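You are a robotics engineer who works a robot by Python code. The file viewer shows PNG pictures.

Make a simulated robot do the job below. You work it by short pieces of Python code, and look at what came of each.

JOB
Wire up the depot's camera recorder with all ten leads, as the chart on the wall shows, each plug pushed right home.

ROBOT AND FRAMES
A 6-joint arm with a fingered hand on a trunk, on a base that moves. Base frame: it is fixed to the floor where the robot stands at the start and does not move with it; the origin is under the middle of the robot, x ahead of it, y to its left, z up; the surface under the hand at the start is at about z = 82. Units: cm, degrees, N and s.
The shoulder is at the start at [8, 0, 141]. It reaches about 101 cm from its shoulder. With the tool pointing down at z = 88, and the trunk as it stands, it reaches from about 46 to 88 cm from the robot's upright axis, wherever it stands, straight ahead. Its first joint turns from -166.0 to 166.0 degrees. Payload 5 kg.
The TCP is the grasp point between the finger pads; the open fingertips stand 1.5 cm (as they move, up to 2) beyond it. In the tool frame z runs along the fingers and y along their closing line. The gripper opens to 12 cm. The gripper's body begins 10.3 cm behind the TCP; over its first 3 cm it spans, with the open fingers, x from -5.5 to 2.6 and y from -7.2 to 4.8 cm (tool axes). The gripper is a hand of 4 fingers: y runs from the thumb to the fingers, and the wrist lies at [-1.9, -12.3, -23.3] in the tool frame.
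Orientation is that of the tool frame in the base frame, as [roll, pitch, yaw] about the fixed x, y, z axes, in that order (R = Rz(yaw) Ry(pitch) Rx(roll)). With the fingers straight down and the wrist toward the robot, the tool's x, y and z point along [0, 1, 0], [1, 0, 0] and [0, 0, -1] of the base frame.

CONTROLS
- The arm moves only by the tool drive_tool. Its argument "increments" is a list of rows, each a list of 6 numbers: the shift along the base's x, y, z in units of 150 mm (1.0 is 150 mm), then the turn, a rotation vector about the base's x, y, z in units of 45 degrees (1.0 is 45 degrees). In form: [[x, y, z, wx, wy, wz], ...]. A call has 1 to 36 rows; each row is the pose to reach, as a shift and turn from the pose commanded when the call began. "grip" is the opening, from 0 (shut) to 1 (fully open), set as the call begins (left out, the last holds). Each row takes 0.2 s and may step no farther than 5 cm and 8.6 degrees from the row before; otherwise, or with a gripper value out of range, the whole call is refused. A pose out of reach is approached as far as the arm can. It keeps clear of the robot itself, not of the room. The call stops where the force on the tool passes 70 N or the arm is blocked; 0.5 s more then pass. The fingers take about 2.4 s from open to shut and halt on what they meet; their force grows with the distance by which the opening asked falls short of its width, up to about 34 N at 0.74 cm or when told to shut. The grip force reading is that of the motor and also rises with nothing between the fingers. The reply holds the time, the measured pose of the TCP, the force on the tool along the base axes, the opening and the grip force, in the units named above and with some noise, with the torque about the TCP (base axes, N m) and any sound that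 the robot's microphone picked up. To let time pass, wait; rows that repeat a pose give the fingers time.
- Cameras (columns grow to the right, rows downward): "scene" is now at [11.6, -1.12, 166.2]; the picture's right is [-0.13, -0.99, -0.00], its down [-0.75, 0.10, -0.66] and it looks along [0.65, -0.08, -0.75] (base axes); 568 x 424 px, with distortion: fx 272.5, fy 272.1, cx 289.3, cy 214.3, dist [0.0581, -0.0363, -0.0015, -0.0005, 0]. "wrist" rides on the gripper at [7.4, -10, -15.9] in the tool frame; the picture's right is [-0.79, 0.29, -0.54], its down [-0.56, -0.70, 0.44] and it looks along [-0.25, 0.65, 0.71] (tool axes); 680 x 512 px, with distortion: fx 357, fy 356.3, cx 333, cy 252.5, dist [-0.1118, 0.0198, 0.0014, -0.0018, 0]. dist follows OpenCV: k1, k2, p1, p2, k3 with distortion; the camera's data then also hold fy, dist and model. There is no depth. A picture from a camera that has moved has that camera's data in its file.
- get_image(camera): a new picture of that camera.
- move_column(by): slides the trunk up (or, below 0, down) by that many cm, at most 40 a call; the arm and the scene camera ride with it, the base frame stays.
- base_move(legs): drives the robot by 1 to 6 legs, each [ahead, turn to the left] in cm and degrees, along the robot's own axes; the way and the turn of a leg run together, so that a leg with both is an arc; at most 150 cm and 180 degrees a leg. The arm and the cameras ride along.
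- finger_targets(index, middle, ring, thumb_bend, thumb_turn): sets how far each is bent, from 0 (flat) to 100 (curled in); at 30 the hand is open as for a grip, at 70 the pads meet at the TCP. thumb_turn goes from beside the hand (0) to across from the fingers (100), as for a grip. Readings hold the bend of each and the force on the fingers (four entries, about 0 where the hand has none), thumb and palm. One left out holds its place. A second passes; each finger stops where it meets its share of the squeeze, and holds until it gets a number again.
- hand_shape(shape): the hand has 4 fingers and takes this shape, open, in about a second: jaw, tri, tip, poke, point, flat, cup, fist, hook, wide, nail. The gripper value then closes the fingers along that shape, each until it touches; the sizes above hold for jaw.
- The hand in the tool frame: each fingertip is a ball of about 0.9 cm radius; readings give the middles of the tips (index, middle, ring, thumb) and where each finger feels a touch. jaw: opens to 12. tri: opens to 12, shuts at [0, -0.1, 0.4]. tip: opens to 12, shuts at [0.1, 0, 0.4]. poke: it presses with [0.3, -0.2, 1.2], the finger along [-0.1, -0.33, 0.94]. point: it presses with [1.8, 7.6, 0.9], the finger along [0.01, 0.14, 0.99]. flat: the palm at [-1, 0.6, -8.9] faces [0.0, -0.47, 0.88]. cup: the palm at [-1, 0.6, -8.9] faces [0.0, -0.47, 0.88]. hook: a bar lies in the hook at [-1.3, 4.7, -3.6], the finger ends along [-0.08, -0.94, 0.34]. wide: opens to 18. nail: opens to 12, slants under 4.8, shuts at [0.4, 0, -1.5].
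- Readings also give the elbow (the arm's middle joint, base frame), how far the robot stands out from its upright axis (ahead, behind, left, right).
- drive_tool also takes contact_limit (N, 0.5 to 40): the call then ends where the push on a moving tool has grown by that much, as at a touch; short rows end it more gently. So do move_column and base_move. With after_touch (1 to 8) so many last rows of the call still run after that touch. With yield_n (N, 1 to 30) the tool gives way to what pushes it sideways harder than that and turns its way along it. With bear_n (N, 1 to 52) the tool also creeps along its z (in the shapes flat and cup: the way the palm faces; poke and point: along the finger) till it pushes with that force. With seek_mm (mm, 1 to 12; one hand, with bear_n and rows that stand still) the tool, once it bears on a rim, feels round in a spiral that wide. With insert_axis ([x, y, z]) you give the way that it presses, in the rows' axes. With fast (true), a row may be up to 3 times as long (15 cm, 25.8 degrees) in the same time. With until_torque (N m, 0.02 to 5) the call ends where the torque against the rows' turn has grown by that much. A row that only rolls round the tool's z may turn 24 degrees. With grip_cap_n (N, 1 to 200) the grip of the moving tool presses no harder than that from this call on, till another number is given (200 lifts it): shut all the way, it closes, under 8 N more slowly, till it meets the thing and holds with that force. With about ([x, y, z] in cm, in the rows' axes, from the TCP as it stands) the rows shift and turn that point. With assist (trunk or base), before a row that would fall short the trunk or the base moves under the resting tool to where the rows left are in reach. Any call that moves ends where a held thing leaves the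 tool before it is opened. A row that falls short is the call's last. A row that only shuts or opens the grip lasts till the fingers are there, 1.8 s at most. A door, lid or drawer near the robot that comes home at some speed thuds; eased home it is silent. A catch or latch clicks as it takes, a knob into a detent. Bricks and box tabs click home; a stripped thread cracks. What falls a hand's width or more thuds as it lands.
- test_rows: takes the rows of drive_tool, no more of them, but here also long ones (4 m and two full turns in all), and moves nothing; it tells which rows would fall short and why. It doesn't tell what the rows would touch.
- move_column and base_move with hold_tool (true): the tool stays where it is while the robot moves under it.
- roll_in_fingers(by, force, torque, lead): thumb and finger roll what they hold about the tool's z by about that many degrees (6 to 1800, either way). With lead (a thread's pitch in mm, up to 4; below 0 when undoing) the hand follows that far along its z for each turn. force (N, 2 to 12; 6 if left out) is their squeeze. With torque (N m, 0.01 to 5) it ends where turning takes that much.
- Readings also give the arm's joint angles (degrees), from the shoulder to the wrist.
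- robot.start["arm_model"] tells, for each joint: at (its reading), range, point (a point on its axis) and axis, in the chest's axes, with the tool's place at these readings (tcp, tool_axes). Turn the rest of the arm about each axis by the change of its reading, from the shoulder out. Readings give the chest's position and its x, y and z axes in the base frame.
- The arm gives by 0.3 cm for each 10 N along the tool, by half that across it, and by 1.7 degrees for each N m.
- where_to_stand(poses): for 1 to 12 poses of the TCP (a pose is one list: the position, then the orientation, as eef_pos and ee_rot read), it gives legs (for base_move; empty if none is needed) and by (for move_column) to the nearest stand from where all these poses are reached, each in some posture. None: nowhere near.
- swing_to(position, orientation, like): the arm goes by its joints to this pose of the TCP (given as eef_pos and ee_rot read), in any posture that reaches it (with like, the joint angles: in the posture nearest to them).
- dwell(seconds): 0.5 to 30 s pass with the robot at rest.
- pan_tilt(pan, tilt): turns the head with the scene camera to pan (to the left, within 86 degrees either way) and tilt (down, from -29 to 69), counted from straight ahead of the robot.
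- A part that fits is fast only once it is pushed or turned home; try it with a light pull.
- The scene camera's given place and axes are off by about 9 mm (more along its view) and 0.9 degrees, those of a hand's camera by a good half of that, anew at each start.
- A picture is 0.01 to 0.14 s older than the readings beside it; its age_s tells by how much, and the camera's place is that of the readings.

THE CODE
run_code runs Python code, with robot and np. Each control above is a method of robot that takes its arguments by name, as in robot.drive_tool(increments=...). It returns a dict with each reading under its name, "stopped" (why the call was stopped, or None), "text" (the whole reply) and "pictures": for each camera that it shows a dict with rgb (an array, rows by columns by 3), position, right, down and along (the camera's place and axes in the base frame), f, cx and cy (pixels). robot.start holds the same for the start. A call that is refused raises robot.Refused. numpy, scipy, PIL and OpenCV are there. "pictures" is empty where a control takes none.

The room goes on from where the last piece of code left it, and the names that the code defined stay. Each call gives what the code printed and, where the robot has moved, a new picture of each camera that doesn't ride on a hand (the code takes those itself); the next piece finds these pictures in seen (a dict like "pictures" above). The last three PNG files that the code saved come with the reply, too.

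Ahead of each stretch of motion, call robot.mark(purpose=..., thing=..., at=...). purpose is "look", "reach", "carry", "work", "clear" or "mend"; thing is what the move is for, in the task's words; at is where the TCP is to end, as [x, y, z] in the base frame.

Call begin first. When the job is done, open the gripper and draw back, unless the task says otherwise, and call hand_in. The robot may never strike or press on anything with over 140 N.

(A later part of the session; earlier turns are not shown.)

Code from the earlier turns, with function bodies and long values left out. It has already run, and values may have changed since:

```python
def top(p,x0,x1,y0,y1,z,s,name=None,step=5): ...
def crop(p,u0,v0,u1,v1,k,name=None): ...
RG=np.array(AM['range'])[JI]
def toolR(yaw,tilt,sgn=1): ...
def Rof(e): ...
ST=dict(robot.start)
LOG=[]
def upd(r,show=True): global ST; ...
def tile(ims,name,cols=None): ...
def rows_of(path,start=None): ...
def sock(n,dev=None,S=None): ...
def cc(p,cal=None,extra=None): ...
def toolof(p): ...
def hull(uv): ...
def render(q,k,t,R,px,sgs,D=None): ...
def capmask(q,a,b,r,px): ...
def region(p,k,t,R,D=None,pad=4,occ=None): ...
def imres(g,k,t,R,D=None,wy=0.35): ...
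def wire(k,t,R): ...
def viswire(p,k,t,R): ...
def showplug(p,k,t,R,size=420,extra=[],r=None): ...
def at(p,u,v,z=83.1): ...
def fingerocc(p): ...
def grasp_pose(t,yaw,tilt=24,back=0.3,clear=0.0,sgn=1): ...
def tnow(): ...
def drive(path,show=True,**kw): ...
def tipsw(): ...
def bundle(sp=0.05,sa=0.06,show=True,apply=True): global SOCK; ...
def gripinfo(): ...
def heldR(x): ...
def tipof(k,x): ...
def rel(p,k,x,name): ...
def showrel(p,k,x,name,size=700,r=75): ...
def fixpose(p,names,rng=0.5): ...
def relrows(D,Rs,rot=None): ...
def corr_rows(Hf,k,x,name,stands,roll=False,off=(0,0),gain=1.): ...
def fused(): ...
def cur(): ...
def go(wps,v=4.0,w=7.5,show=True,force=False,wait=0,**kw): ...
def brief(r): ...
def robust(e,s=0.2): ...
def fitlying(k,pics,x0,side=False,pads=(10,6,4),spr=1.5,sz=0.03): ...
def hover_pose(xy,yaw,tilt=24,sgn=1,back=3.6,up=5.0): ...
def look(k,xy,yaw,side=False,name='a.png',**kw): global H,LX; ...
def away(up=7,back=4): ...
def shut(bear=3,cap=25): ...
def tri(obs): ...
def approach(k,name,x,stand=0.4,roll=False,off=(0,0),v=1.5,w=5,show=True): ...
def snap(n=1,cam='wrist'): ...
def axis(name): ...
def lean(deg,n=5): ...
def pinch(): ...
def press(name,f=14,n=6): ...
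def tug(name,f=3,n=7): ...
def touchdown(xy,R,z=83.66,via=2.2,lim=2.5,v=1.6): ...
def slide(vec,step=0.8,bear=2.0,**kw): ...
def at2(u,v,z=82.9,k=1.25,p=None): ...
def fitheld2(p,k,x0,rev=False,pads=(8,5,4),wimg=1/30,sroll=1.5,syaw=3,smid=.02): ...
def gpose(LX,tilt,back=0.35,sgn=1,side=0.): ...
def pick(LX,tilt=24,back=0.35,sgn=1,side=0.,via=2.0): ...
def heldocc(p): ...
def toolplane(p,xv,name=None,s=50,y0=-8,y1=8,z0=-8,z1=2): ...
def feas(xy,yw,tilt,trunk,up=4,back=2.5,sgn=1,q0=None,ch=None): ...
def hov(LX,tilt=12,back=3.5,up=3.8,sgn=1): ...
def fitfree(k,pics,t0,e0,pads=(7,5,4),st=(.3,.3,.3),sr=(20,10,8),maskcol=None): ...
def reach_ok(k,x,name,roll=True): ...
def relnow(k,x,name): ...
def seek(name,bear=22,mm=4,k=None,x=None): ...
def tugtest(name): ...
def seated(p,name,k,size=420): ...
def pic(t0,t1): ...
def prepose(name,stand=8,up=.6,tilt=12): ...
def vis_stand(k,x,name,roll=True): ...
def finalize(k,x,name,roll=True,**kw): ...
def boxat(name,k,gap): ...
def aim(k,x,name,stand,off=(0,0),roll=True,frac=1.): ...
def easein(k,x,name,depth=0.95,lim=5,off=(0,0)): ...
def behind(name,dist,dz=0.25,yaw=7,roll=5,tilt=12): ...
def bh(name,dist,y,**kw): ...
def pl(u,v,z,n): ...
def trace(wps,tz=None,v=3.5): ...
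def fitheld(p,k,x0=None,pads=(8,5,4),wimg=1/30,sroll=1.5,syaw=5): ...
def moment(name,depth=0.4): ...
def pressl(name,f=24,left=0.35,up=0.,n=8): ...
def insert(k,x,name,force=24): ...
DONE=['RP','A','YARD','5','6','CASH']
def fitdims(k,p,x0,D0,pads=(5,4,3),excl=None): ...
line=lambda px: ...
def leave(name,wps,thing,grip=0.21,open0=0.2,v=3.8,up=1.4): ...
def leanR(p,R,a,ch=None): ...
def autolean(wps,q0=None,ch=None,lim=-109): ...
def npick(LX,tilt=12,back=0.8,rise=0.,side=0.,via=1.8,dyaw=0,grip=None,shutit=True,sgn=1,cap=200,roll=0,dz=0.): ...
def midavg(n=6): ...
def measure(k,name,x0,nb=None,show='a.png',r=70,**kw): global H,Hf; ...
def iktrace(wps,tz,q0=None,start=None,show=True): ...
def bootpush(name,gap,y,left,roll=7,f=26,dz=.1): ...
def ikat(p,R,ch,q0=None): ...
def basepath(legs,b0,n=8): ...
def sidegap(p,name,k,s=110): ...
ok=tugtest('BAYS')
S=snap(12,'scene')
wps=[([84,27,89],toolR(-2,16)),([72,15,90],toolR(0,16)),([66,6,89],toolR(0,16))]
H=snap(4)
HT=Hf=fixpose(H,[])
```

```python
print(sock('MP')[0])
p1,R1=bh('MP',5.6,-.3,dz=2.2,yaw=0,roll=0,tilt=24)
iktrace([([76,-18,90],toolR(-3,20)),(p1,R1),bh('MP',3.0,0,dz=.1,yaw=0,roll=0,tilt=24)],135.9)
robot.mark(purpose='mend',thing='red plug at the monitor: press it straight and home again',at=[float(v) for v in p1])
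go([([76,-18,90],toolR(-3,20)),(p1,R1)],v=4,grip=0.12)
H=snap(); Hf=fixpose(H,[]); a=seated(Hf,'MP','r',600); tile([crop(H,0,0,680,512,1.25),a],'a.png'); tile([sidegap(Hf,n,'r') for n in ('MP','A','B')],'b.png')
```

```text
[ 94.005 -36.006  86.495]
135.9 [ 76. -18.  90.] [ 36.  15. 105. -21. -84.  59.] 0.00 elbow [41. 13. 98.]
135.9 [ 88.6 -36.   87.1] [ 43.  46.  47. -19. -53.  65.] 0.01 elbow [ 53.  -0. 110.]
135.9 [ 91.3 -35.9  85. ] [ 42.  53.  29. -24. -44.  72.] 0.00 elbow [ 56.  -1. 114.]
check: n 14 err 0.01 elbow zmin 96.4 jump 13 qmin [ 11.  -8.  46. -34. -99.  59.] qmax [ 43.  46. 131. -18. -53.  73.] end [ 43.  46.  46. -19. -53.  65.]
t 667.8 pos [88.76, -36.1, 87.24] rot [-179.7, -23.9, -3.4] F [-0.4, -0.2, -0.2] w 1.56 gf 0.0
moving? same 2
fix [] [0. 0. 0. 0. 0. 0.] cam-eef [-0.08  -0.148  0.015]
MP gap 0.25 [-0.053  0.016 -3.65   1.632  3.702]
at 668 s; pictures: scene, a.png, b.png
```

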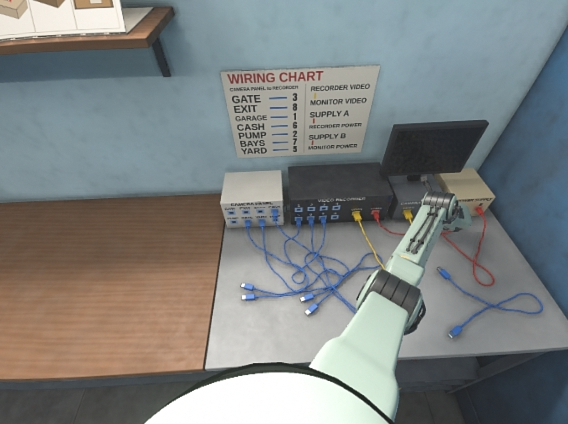

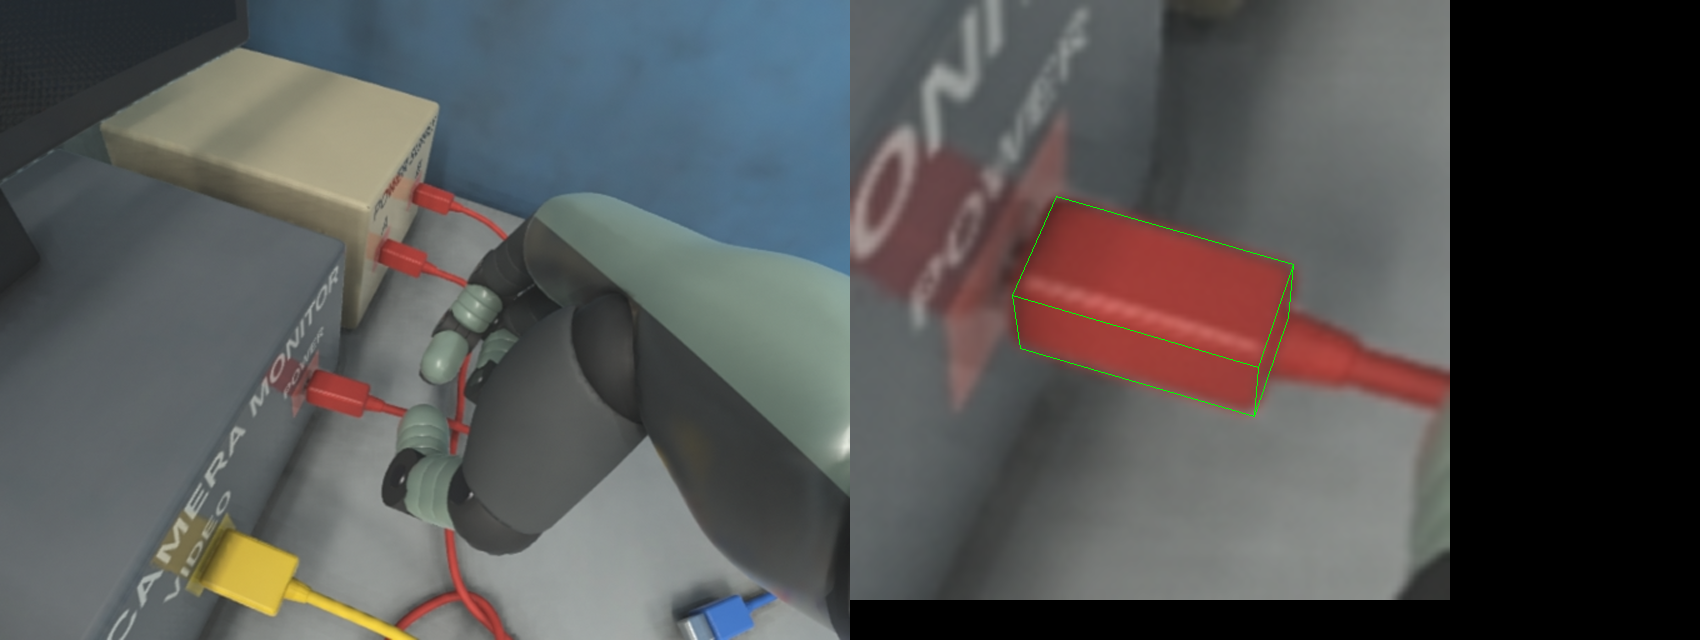

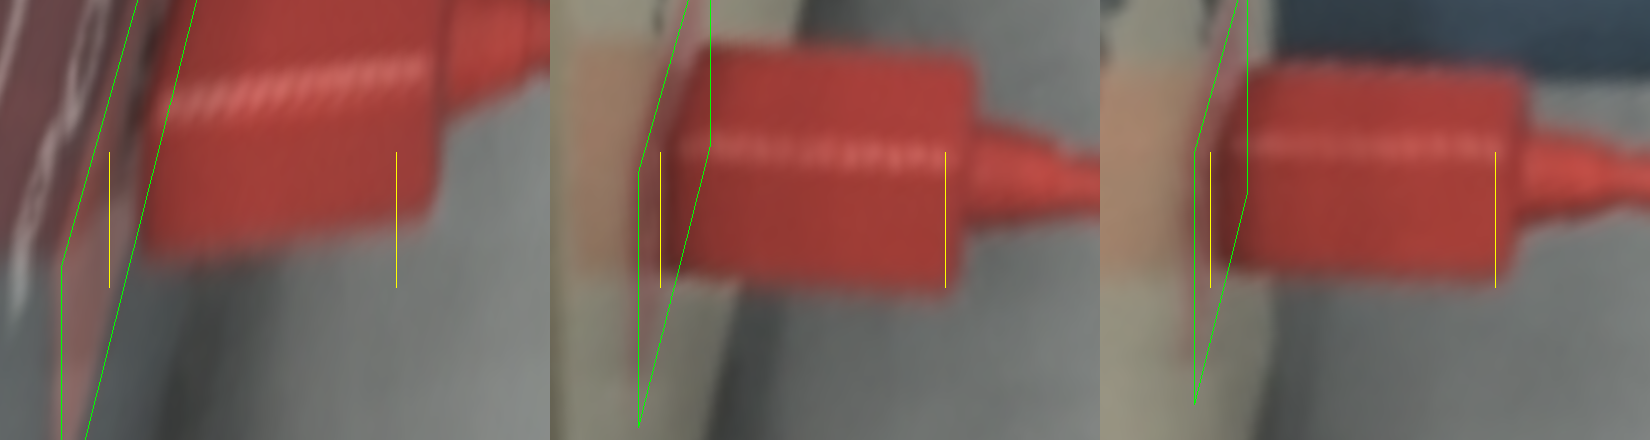

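```python
name='MP'; c,Rs=sock(name); p1,R1=bh(name,.25+2.6+1.1,-.29,dz=.15,yaw=0,roll=0,tilt=24)
robot.mark(purpose='mend',thing='red plug at the monitor: press it straight and home again',at=[float(v) for v in p1+Rs[:,0]*.6])
go([(p1+[-.1,0,.9],R1),(p1,R1)],v=1.0,grip=0.09,contact_limit=3,show=False); print('off',cur()[0]-p1)
upd(robot.drive_tool(increments=relrows([[.15,0,0],[.3,0,0],[.32,0,0],[.32,0,0]],Rs),grip=0,grip_cap_n=12))
rows=relrows([[0,.45*min(1,(i+1)/5),0] for i in range(9)],Rs)
r=upd(robot.drive_tool(increments=rows,bear_n=20,insert_axis=axis(name))); print(moment(name))
H=snap(); Hf=fixpose(H,[]); a=seated(Hf,'MP','r',600); tile([crop(H,0,0,680,512,1.25),a],'a.png'); tile([sidegap(Hf,n,'r') for n in ('MP','A','B')],'b.png')
```

```text
off [ 0.084  0.128 -0.226]
t 670.6 pos [90.57, -36.05, 84.9] rot [-179.8, -23.6, -3.3] F [-1.0, 1.6, -0.5] w 0.27 gf 11.5 | touch [[0.79, 0.32, -1.54], None, None, [0.81, -0.47, -1.0]]
t 672.5 pos [90.83, -36.12, 84.8] rot [179.9, -24.1, -4.0] F [-21.0, 0.1, 0.0] w 0.24 gf 12.2 | mean force [-20.67, -0.87, -0.21] | touch [[1.03, 0.57, -1.5], None, None, [0.63, -0.41, -1.22]]
(array([-20.97 ,  -1.132,   0.   ]), array([-0.018, -0.004, -0.159]))
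fix [] [0. 0. 0. 0. 0. 0.] cam-eef [ 0.081 -0.06  -0.012]
MP gap 0.37 [-0.007 -0.008 -9.758  2.347  2.418]
at 673 s; pictures: scene, a.png, b.png
```

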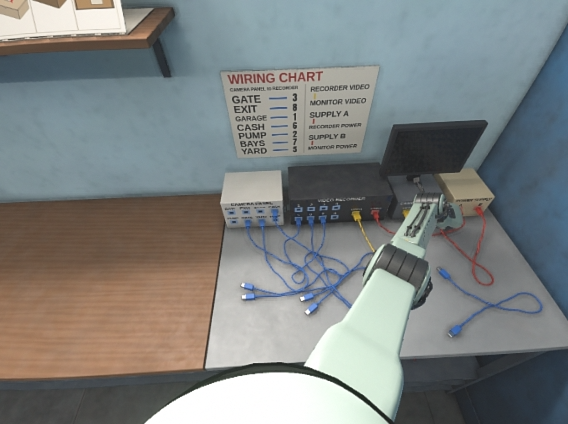

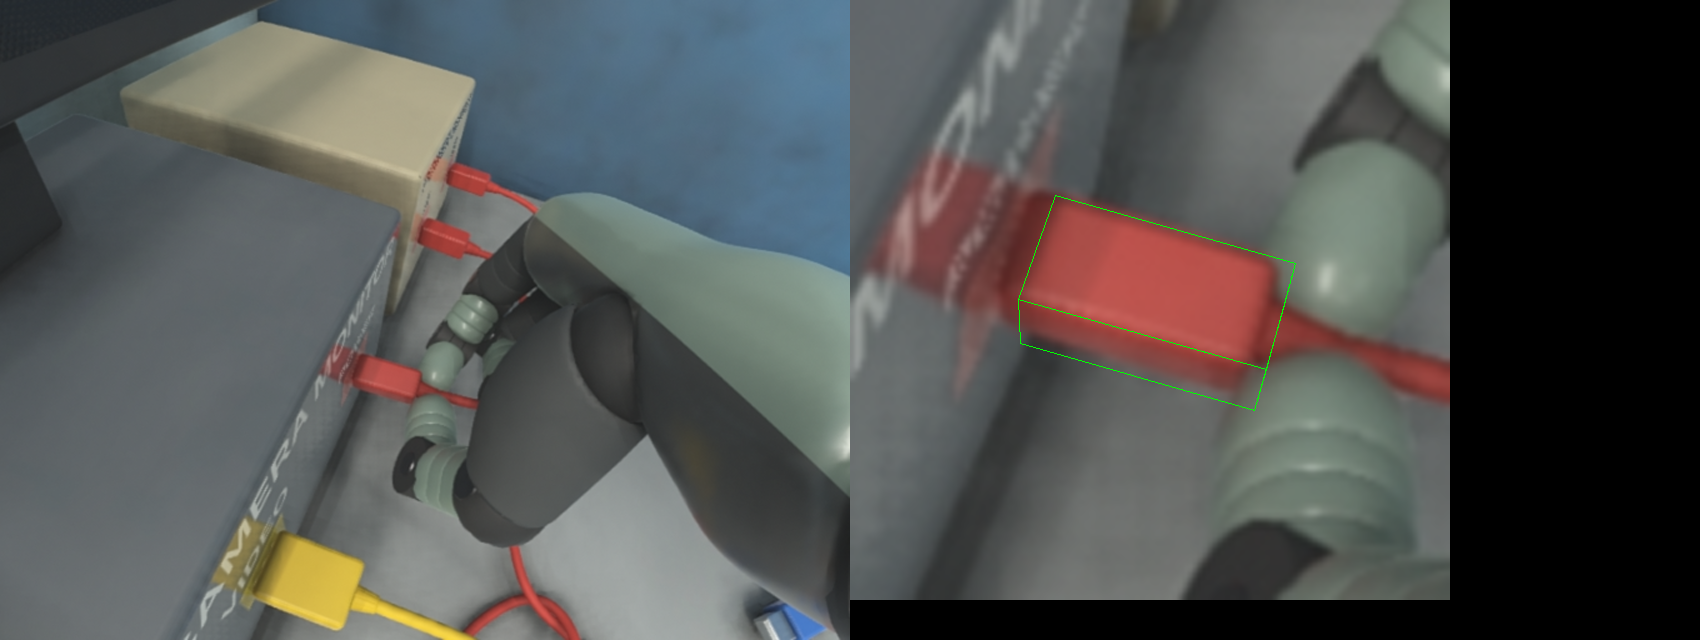

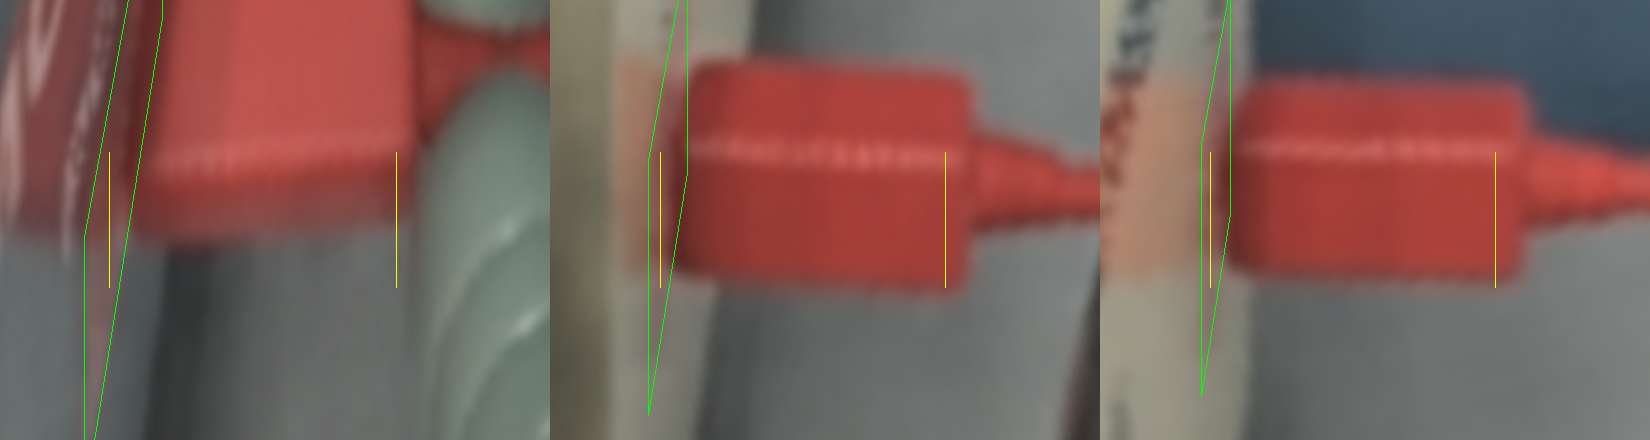

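```python
robot.mark(purpose='work',thing='light pull on the red plug at the monitor',at=[float(v) for v in cur()[0]])
p0=fused(); r=upd(robot.drive_tool(increments=relrows([[0,-.05,0],[0,-.1,0]]+[[0,-.12,0]]*8,Rs),bear_n=3,insert_axis=[-v for v in axis('MP')])); print((fused()-p0)@Rs, np.array(ST['wrist_force'])@Rs)
H=snap(); Hf=fixpose(H,[]); tile([sidegap(Hf,n,'r') for n in ('MP','A','B')],'b.png')
Lq,_,c_=fitlying('b',[HT],[71.5,-31.8,25]); print(Lq,c_)
if (np.array(ST['wrist_force'])@Rs)[0]>1.2:
    L0=Lq[:3]; hp,hR=hov(L0,12,back=3.3,up=4.3)
    leave('MP',[([80,-35.5,88.5],toolR(8,18)),(hp,hR)],'blue lead EXIT-8, first plug',grip=0.2,open0=0.12,up=1.8)
    LX=look('b',L0[:2],L0[2],spr=4,sz=.1)
```

```text
t 674.9 pos [90.52, -35.81, 85.03] rot [179.6, -23.7, -3.3] F [1.9, -0.7, 0.3] w 0.11 gf 10.5 | mean force [5.6, -1.39, -0.09] | touch [[0.65, 0.31, -1.6], None, None, [0.65, -0.32, -1.55]]
[-0.255  0.218  0.201] [ 1.938 -0.587  0.3  ]
fix [] [0. 0. 0. 0. 0. 0.] cam-eef [ 0.217 -0.215 -0.071]
[ 70.836 -31.797  15.883  -0.001  -0.762   0.247] 2.57091979629812
t 676.0 pos [90.5, -35.81, 84.83] rot [179.5, -23.9, -3.3] F [0.5, -0.2, -0.3] w 1.36 gf 0.0 | mean force [0.79, -0.08, 0.18]
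check: n 8 err 0.01 elbow zmin 99.9 jump 13 qmin [ 42.  23.  40. -22. -72.  20.] qmax [ 58.  48.  88.  -1. -50.  68.] end [ 58.  23.  88.  -1. -72.  20.]
t 678.1 pos [67.3, -32.57, 86.01] rot [179.8, -12.2, 16.0] F [0.1, -1.1, 0.3] w 2.36 gf 0.1
fix [] [0. 0. 0. 0. 0. 0.] cam-eef [-0.009 -0.102  0.039]
lying [ 70.812 -31.787  24.313   0.008  -4.583  -5.198] rms 2.3
at 678 s; pictures: scene, b.png, a.png
```

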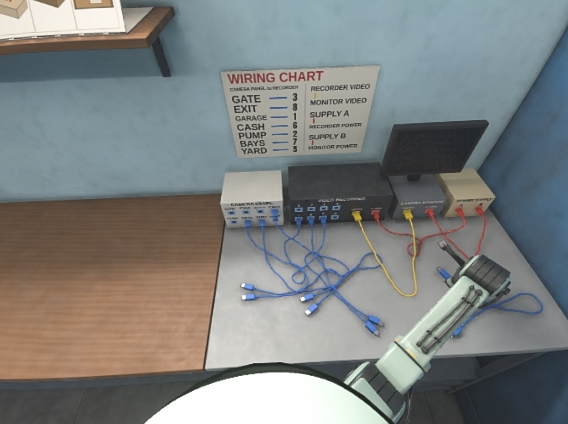

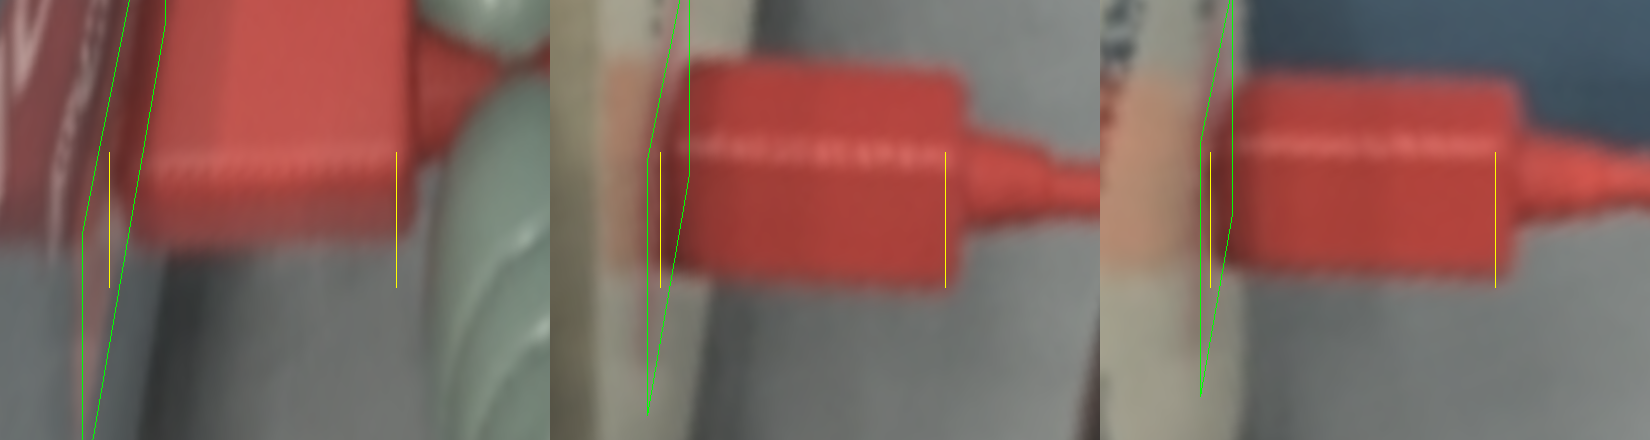

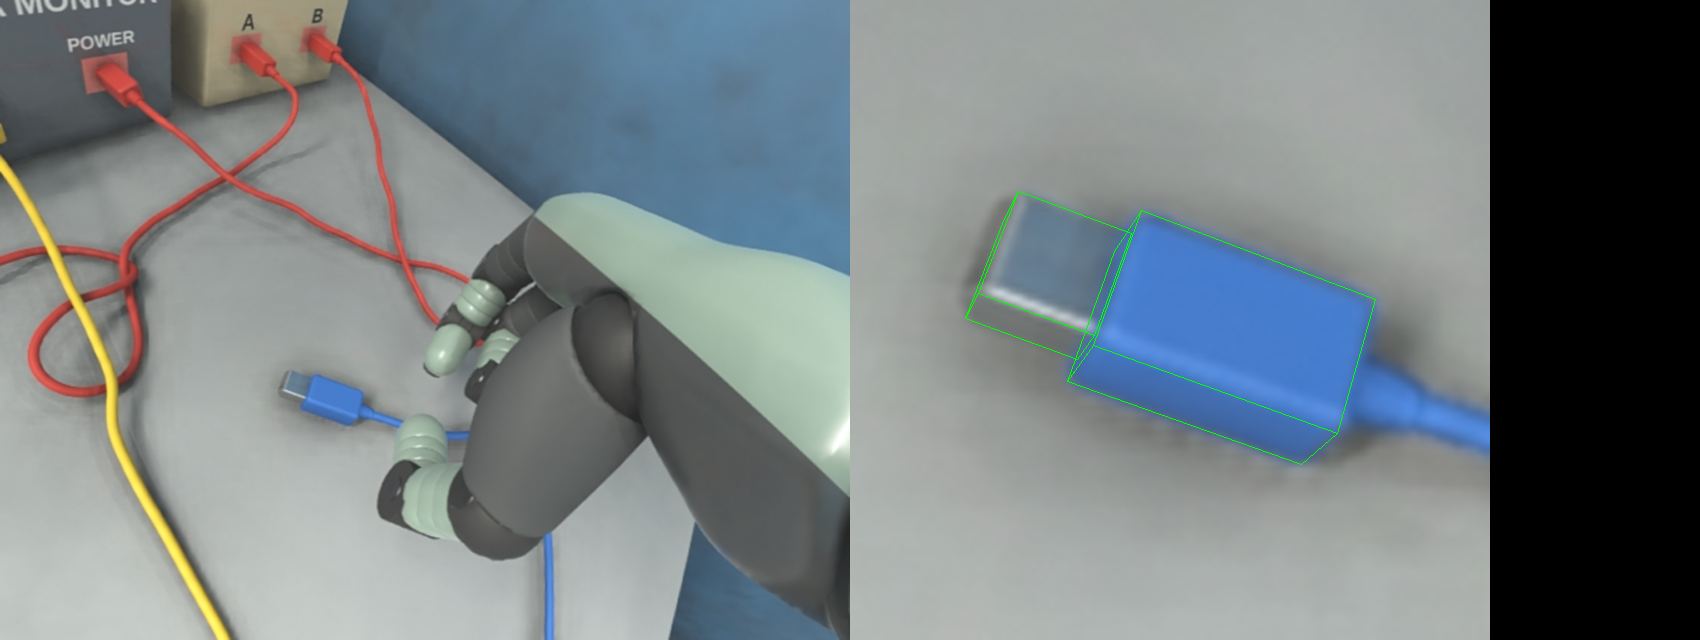

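```python
for l in LOG:
    if 'touch' not in l or l['touch'] is None: continue
    t=np.array(l['eef_pos'])
    if t[0]>91.5 and -1<t[1]<9:
        R=Rof(l['ee_rot']); n='6' if t[1]>4.5 else '7'; c,Rs=sock(n); th=l['touch'][3]
        print(l['time_s'],n,(Rs.T@(t-c)).round(2),l['ee_rot'],'F',l['wrist_force'],'w',l['width'],'thumb',th,None if th is None else (Rs.T@(t+R@th-c)).round(2),l.get('heard'),l['finger forces'])
```

```text
236.0 6 [-3.95 -0.13 -0.97] [177.2, -14.0, -7.1] F [0.3, 0.2, -0.7] w 0.83 thumb [0.26, -0.94, -1.37] [-3.95  0.88  0.38] None [22.5, 0.0, 0.0, 0.1, 22.2, 0.1]
237.9 6 [-3.17 -0.14 -0.84] [177.3, -14.1, -7.1] F [-1.1, -0.2, 0.3] w 0.8 thumb [0.28, -1.12, -1.31] [-3.13  1.04  0.45] None [22.3, 0.1, 0.1, 0.0, 23.2, 0.0]
246.5 6 [-1.39 -0.35 -0.52] [-179.3, -10.2, -4.3] F [-5.9, 0.7, 0.9] w 0.7 thumb [0.08, -0.88, -1.04] [-1.48  0.52  0.53] None [23.0, 0.1, 0.0, 0.0, 24.4, 0.1]
248.6 6 [-2.05 -0.46 -0.44] [-179.2, -10.2, -4.4] F [0.1, 0.5, -1.1] w 0.7 thumb [-0.13, -0.92, -1.12] [-2.36  0.45  0.65] None [23.5, 0.0, 0.0, 0.0, 23.3, 0.0]
263.5 6 [-4.3  -0.15 -1.11] [-179.0, -13.1, -6.8] F [-0.5, -0.7, -0.1] w 0.83 thumb [0.0, -0.88, -0.96] [-4.47  0.72 -0.16] None [29.2, 0.0, 0.1, 0.1, 28.9, 0.0]
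266.0 6 [-3.29 -0.12 -1.21] [-179.1, -11.7, -3.1] F [-0.9, -0.3, -0.2] w 0.82 thumb [0.03, -0.89, -0.95] [-3.46  0.75 -0.26] None [29.6, 0.0, 0.1, 0.0, 29.2, 0.0]
268.2 6 [-2.44 -0.49 -1.2 ] [-179.1, -11.7, -3.3] F [-16.3, -2.3, -0.5] w 0.73 thumb [-0.29, -0.87, -1.49] [-3.03  0.35  0.22] None [35.3, 0.1, 0.0, 0.0, 32.6, 0.0]
269.8 6 [-2.27 -0.37 -1.23] [-179.1, -11.7, -3.4] F [-23.3, -2.3, 0.7] w 0.65 thumb [-0.3, -1.1, -1.51] [-2.87  0.7   0.21] None [36.1, 0.0, 0.0, 0.1, 34.9, 0.0]
270.5 6 [-2.36 -0.29 -1.21] [-178.9, -11.8, -3.3] F [-6.7, -4.5, -0.7] w 0.66 thumb [-0.35, -0.83, -1.53] [-3.02  0.51  0.23] None [40.1, 0.0, 0.1, 0.0, 33.6, 0.2]
273.0 6 [-2.95 -0.74 -1.16] [-178.7, -11.9, -2.8] F [-9.7, -4.4, 3.2] w 2.29 thumb [0.54, -4.43, -1.52] [-2.79  3.65  0.54] None [0.0, 0.0, 0.1, 0.0, 11.4, 0.0]
277.5 6 [-4.43 -0.13 -1.35] [-172.9, -11.9, -0.8] F [0.1, -0.1, -0.4] w 0.84 thumb None None None [0.4, 0.1, 0.0, 0.1, 0.0, 0.0]
280.0 6 [-2.57 -0.11 -1.32] [-173.0, -12.1, -1.1] F [-13.7, -0.4, 0.2] w 0.98 thumb [0.15, -0.87, -1.76] [-2.84  0.53  0.53] None [13.8, 0.0, 0.1, 0.1, 13.4, 0.0]
280.7 6 [-2.56 -0.1  -1.35] [-173.1, -12.0, -1.1] F [-9.6, -0.3, 0.0] w 0.93 thumb [0.03, -0.77, -1.81] [-2.95  0.43  0.51] None [32.1, 0.0, 0.0, 0.0, 30.0, 0.1]
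282.9 6 [-2.25 -0.1  -1.48] [-173.1, -12.0, -1.2] F [-24.5, 2.2, 0.3] w 0.94 thumb [-0.12, -0.82, -1.92] [-2.81  0.46  0.46] None [31.0, 0.0, 0.0, 0.0, 32.5, 0.1]
284.8 6 [-2.24  0.03 -1.38] [-173.0, -12.1, -1.5] F [-23.4, -8.4, 0.5] w 0.94 thumb [-0.1, -0.89, -1.81] [-2.76  0.68  0.46] None [37.2, 0.0, 0.0, 0.1, 33.3, 0.1]
286.4 6 [-2.06  0.19 -1.38] [-173.0, -12.2, -1.4] F [-31.8, -6.0, 2.7] w 0.91 thumb [-0.29, -1.06, -1.78] [-2.77  1.    0.41] None [36.9, 0.1, 0.0, 0.0, 36.7, 0.0]
288.0 6 [-2.22  0.01 -1.27] [-173.0, -12.2, -1.0] F [-3.6, -3.2, 0.2] w 0.9 thumb [-0.11, -0.88, -1.76] [-2.74  0.65  0.52] None [35.2, 0.0, 0.0, 0.1, 33.7, 0.0]
289.1 6 [-2.34  0.1  -1.19] [-172.7, -12.1, -0.8] F [-3.7, -2.6, 3.3] w 2.48 thumb [-0.11, -3.7, -1.32] [-2.98  3.58  0.53] None [0.1, 0.0, 0.1, 0.1, 4.8, 0.0]
293.5 6 [-4.07 -0.26 -1.49] [-173.0, -11.7, -4.8] F [-2.3, 0.2, -0.4] w 0.07 thumb [0.6, -0.36, -1.61] [-3.81 -0.1   0.24] None [6.2, 0.1, 0.0, 0.1, 5.3, 0.0]
295.3 6 [-3.62 -0.1  -1.59] [-173.0, -11.9, -5.2] F [-24.0, 1.0, 0.8] w 0.07 thumb [0.29, -0.28, -1.62] [-3.68 -0.02  0.08] None [19.8, 0.1, 0.0, 0.0, 8.8, 0.0]
297.2 6 [-3.43  0.34 -1.58] [-173.0, -11.6, -5.4] F [-26.7, -3.5, 0.2] w 0.08 thumb [0.31, -0.13, -1.58] [-3.45  0.28  0.04] snap [25.8, 0.1, 0.0, 0.1, 5.6, 0.0]
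299.9 6 [-3.92  0.39 -1.46] [-172.8, -11.7, -4.8] F [2.7, -0.9, 0.6] w 0.02 thumb [0.56, -0.27, -1.52] [-3.69  0.46  0.17] None [7.5, 0.0, 0.0, 0.0, 5.1, 0.0]
560.2 7 [-3.31 -0.2  -0.99] [-175.5, -13.2, -8.0] F [-0.6, -0.2, -0.4] w 0.78 thumb [-0.09, -0.85, -1.13] [-3.61  0.58  0.15] None [29.8, 0.0, 0.1, 0.0, 29.7, 0.1]
577.2 7 [-2.3  -0.53 -0.58] [-179.3, -11.9, -6.1] F [-11.1, 0.8, -1.3] w 0.61 thumb [0.05, -0.79, -1.28] [-2.48  0.26  0.69] None [31.3, 0.1, 0.0, 0.1, 32.8, 0.0]
578.5 7 [-2.43 -0.36 -0.7 ] [-179.2, -12.2, -6.2] F [-1.3, -1.1, -0.2] w 0.61 thumb [0.03, -0.77, -1.43] [-2.67  0.4   0.72] None [32.9, 0.1, 0.0, 0.0, 32.4, 0.1]
583.7 7 [-4.43 -0.4  -1.57] [-172.9, -12.0, -4.8] F [-3.4, 0.5, 0.9] w 0.01 thumb [0.69, -0.24, -1.63] [-4.1  -0.37  0.19] None [6.1, 0.1, 0.1, 0.0, 5.7, 0.0]
586.1 7 [-3.48  0.28 -1.65] [-172.9, -12.0, -5.4] F [-25.4, -1.3, -0.1] w 0.01 thumb [0.38, -0.19, -1.67] [-3.46  0.26  0.07] snap [22.9, 0.0, 0.0, 0.0, 6.0, 0.0]
588.5 7 [-3.89  0.18 -1.53] [-173.0, -11.9, -4.8] F [2.9, -0.1, -0.7] w 0.01 thumb [0.72, -0.31, -1.54] [-3.5   0.29  0.15] None [7.1, 0.0, 0.1, 0.1, 3.1, 0.0]
at 678 s; pictures: none, as the robot has not moved
```

```python
robot.mark(purpose='reach',thing='blue lead EXIT-8, first plug',at=[float(v) for v in gpose(LX[:3],12,.8)[0]])
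ok=npick(LX,12,back=0.8)
if ok and .6<ST['width']<1.3:
    t,R=cur(); pp,pR=prepose('8',7.5,tilt=13)
    robot.mark(purpose='carry',thing='blue lead EXIT-8, first plug, to socket 8',at=[float(v) for v in pp])
    go([(t+[0,.1,1.8],R),([75,-24,88],toolR(20,12)),([83,-8,88.5],toolR(5,13)),(pp,pR)],v=3.6)
    XB=measure('b','8',[1.1,-.1,-.85,-12,3,0],nb=['8','1','2','3','4'])
```

```text
t 681.8 pos [69.98, -32.31, 81.41] rot [-179.9, -12.1, 24.2] F [1.2, 0.6, 0.8] w 2.4 gf 0.1 | touch [[-0.08, 1.52, -0.69], None, None, None] | STOP stopped in row 10: the force on the tool changed by as much as was asked; the commanded po
off [ 0.062 -0.145 -0.01 ]
t 683.9 pos [69.92, -32.06, 81.37] rot [-179.9, -12.1, 24.2] F [0.4, 0.1, 2.4] w 0.96 gf 34.6 | mean force [0.36, 0.9, 3.08] | touch [[-0.05, 0.65, -0.89], None, None, [0.01, -0.88, -1.14]]
[0.47, 1.34, -1.36] [0.28, -1.56, -1.66]
plug centre expected in tool [ 1.222  0.027 -1.097]
check: n 13 err 0.00 elbow zmin 98.4 jump 7 qmin [ 12.  18.  81. -35. -90.  12.] qmax [ 58.  24. 100.   5. -67.  81.] end [ 12.  24.  83. -35. -89.  81.]
t 687.0 pos [88.58, -1.86, 84.48] rot [179.9, -12.9, -3.1] F [0.8, 0.4, -0.7] w 0.92 gf 15.1 | touch [[0.11, 0.71, -0.99], None, None, [-0.06, -0.93, -1.07]]
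moving? same 0
fix ['8'] [-0.09  -0.078  0.03   0.002 -0.008 -0.015] cam-eef [ 0.002 -0.048 -0.017]
mid [ 0.   -0.11 -1.02] held [ 1.268 -0.119 -1.109 -7.709  0.421  0.643] dims [2.64 1.53 1.23 1.22] rms 2.3 | tip rel [-3.976 -0.012  0.595] ang [ 0.594 -5.166  0.568]
at 688 s; pictures: scene, a.png
```

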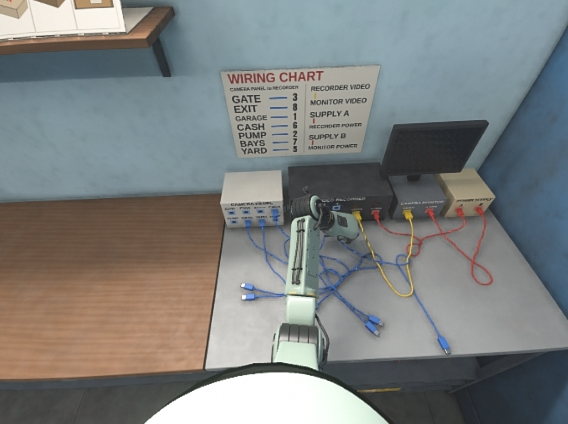

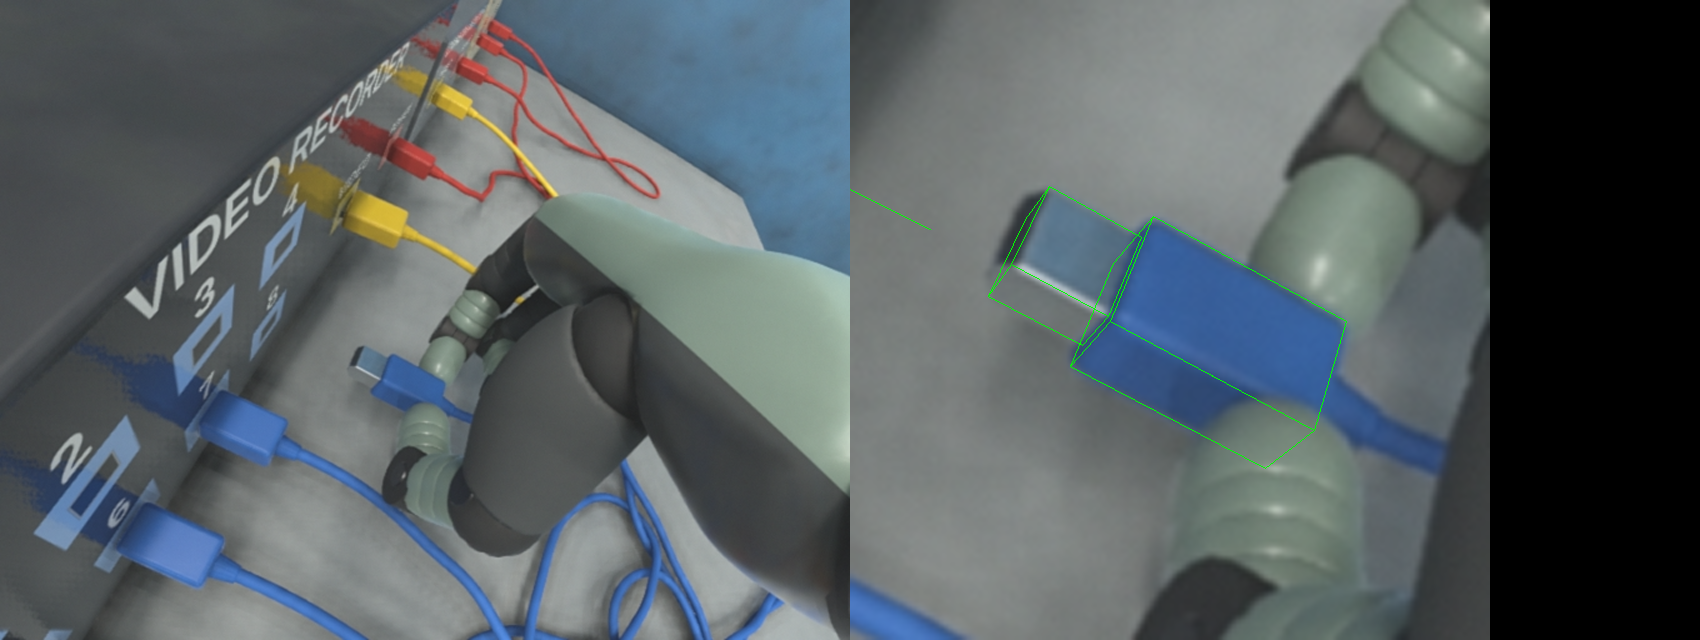

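```python
DRES=[2.5,0,0]
assert reach_ok('b',XB,'8')
robot.mark(purpose='work',thing='blue lead plug into socket 8',at=[float(v) for v in aim('b',XB,'8',-1.22)[0]])
d=easein('b',XB,'8',off=(-.1,-.1)); print(ST['finger forces'])
H=snap(); crop(H,0,0,680,512,1.5,'a.png')
```

```text
deep reach [ 12.  37.  62. -34. -87.  83.] 0.00
t 690.7 pos [92.37, -2.01, 84.02] rot [-177.9, -7.7, -4.3] F [-0.9, -2.0, -0.1] w 0.7 gf 21.9 | touch [[0.24, 0.81, -0.98], None, None, [-0.13, -0.82, -1.14]] | STOP stopped in row 12: the force on the tool changed by as much as was asked; the commanded po
now [ 0.003 -0.036 -0.204] [0.07, 0.0, 0.01]
[22.1, 0.0, 0.1, 0.0, 21.5, 0.0]
moving? same 2
at 691 s; pictures: scene, a.png
```

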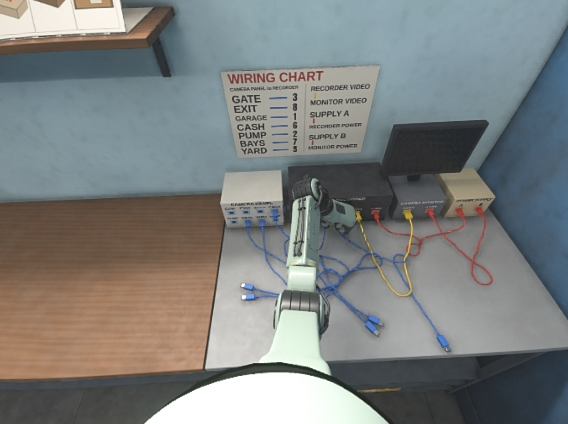

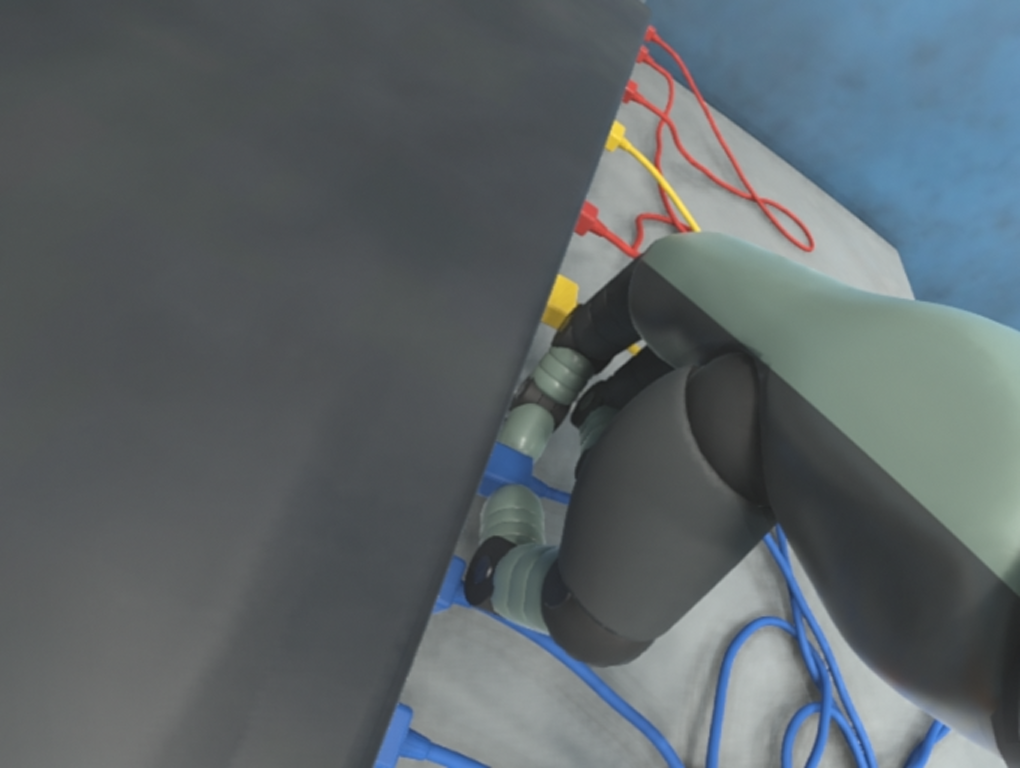

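```python
H=snap(4); Hf=fixpose(H,[]); tile([showrel(Hf,'b',XB,'8',800,50),crop(H,290,262,390,362,8)],'a.png'); print(ST['fingertips'],moment('8'))
```

```text
fix [] [0. 0. 0. 0. 0. 0.] cam-eef [-0.081 -0.192 -0.002]
[[0.51, 1.29, -1.26], [-1.18, -0.16, -7.01], [-3.29, -0.5, -7.78], [0.06, -1.58, -1.67]] (array([-0.782, -2.049, -0.1  ]), array([0.04 , 0.012, 0.092]))
at 691 s; pictures: a.png
```

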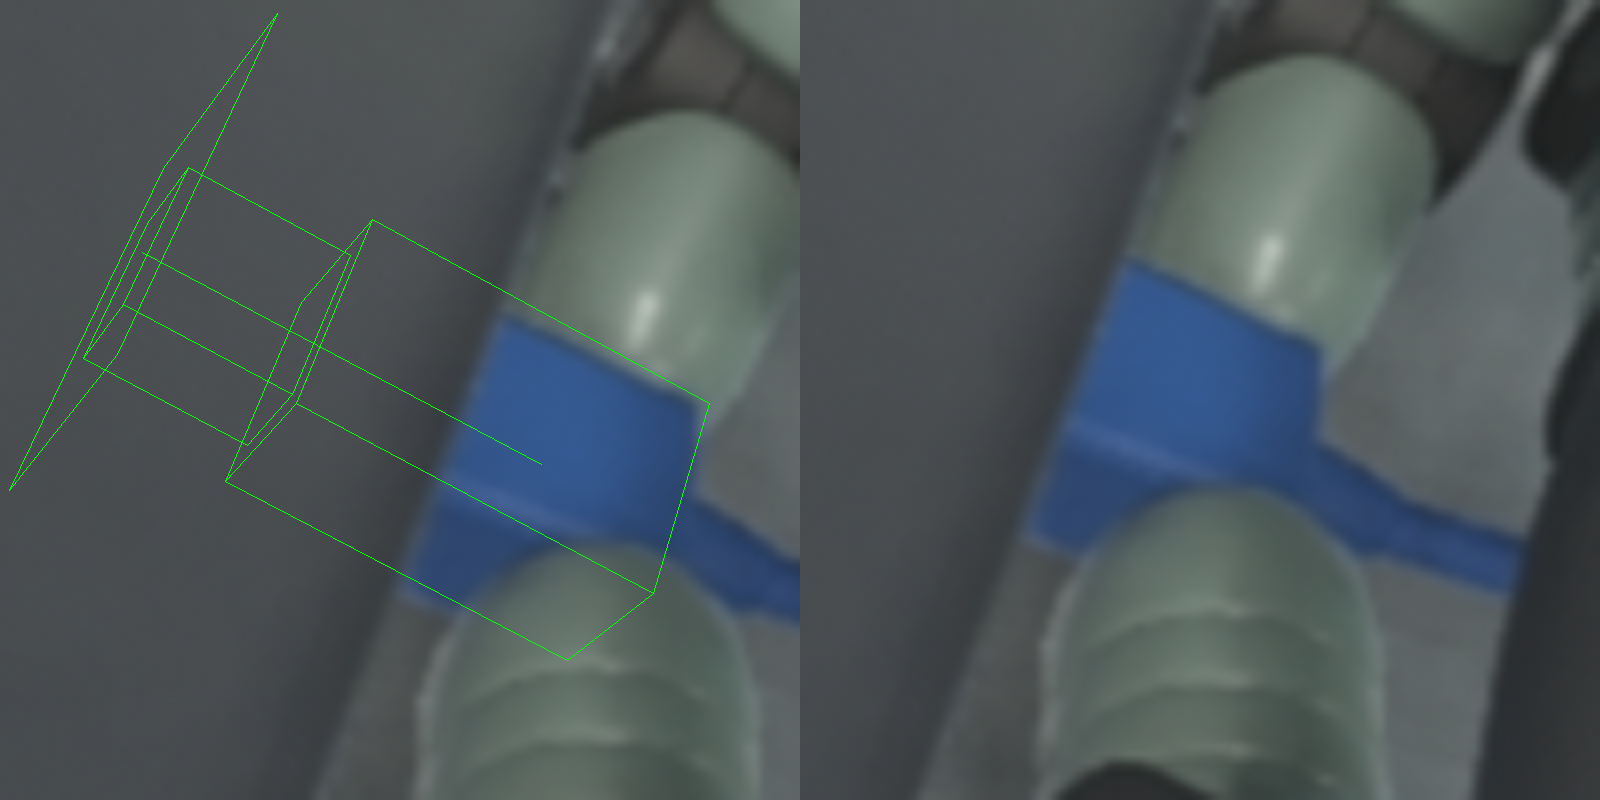

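```python
XB2=XB.copy(); XB2[4]+=5.5; XB2[1]-=.13; XB2[0]+=.03
showrel(Hf,'b',XB2,'8',800,50).save('b.png')
st=toolof(Hf); path=[aim('b',XB2,'8',s,(o,-.1)) for s,o in ((.25,.1),(.25,-.1),(.1,-.1),(-.05,-.1),(-.2,-.1),(-.35,-.1),(-.5,-.1),(-.65,-.1),(-.8,-.1))]
r=upd(robot.drive_tool(increments=[[float(v) for v in row] for row in rows_of(path,st)],contact_limit=5)); XB=XB2; print(relnow('b',XB,'8'),moment('8'),ST['finger forces'])
H=snap(4); Hf=fixpose(H,[]); showrel(Hf,'b',XB,'8',800,50).save('a.png')
```

```text
t 693.1 pos [92.57, -2.26, 84.21] rot [-178.2, -7.8, -9.0] F [-0.7, -0.4, 1.1] w 0.57 gf 33.8 | touch [[0.14, 0.69, -0.87], None, None, [0.27, -0.88, -0.99]] | STOP stopped in row 8: the force on the tool changed by as much as was asked; the commanded pos
[ 0.251 -0.15   0.012] (array([-0.676, -0.44 ,  1.1  ]), array([0.014, 0.012, 0.035])) [30.8, 0.1, 0.1, 0.0, 32.0, 0.0]
fix [] [0. 0. 0. 0. 0. 0.] cam-eef [-0.074 -0.1    0.006]
at 693 s; pictures: scene, b.png, a.png
```

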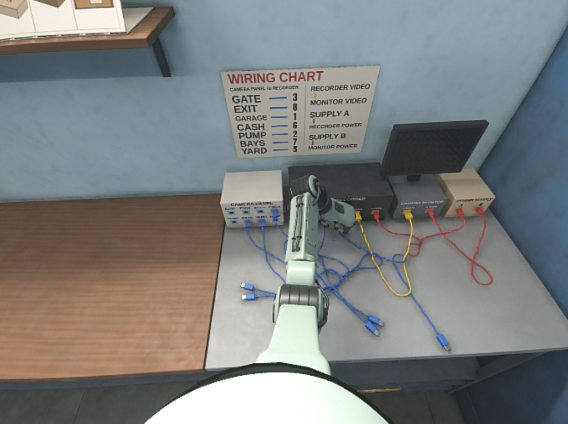

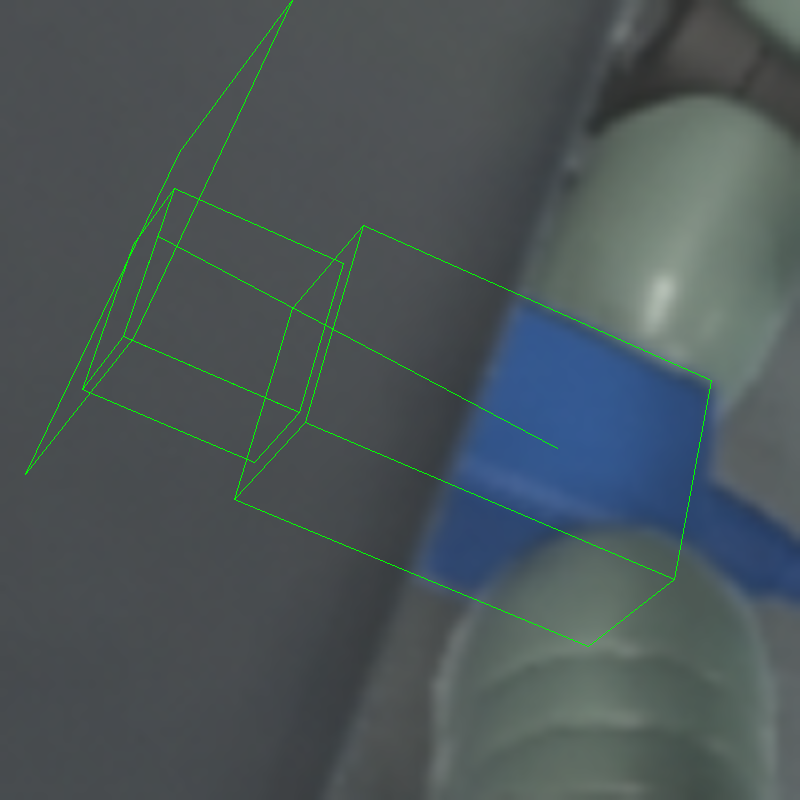

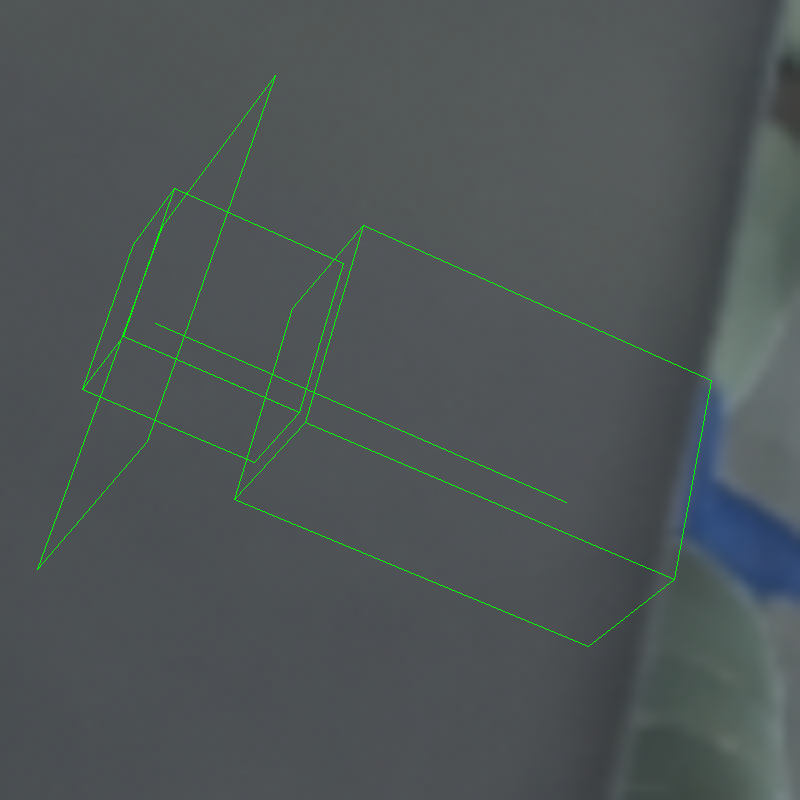

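```python
r=seek('8',24,3,'b',XB); print(relnow('b',XB,'8'),moment('8'),ST['finger forces'],ST['fingertips'])
H=snap(); crop(H,150,150,550,450,2.5,'a.png')
```

```text
t 701.4 pos [93.2, -2.47, 84.3] rot [-178.0, -3.5, -6.8] F [-4.7, 0.7, 2.2] w 0.57 gf 33.6 | mean force [-9.05, 0.6, 1.4] | touch [[0.4, 0.76, -1.29], None, None, [0.07, -0.95, -1.65]] | the tool went since the first touch [0.68, -0.29, 0.2] | STOP stopped in row 4: it sank and bears again, or is held from two sides; the commanded pose i
[ 1.016 -0.168 -0.134] (array([-4.733,  0.426,  2.2  ]), array([ 0.02 ,  0.045, -0.023])) [37.3, 0.0, 0.1, 0.1, 37.5, 0.1] [[0.55, 1.26, -1.46], [-1.18, -0.16, -7.01], [-3.29, -0.5, -7.78], [-0.14, -1.47, -1.69]]
at 701 s; pictures: scene, a.png
```

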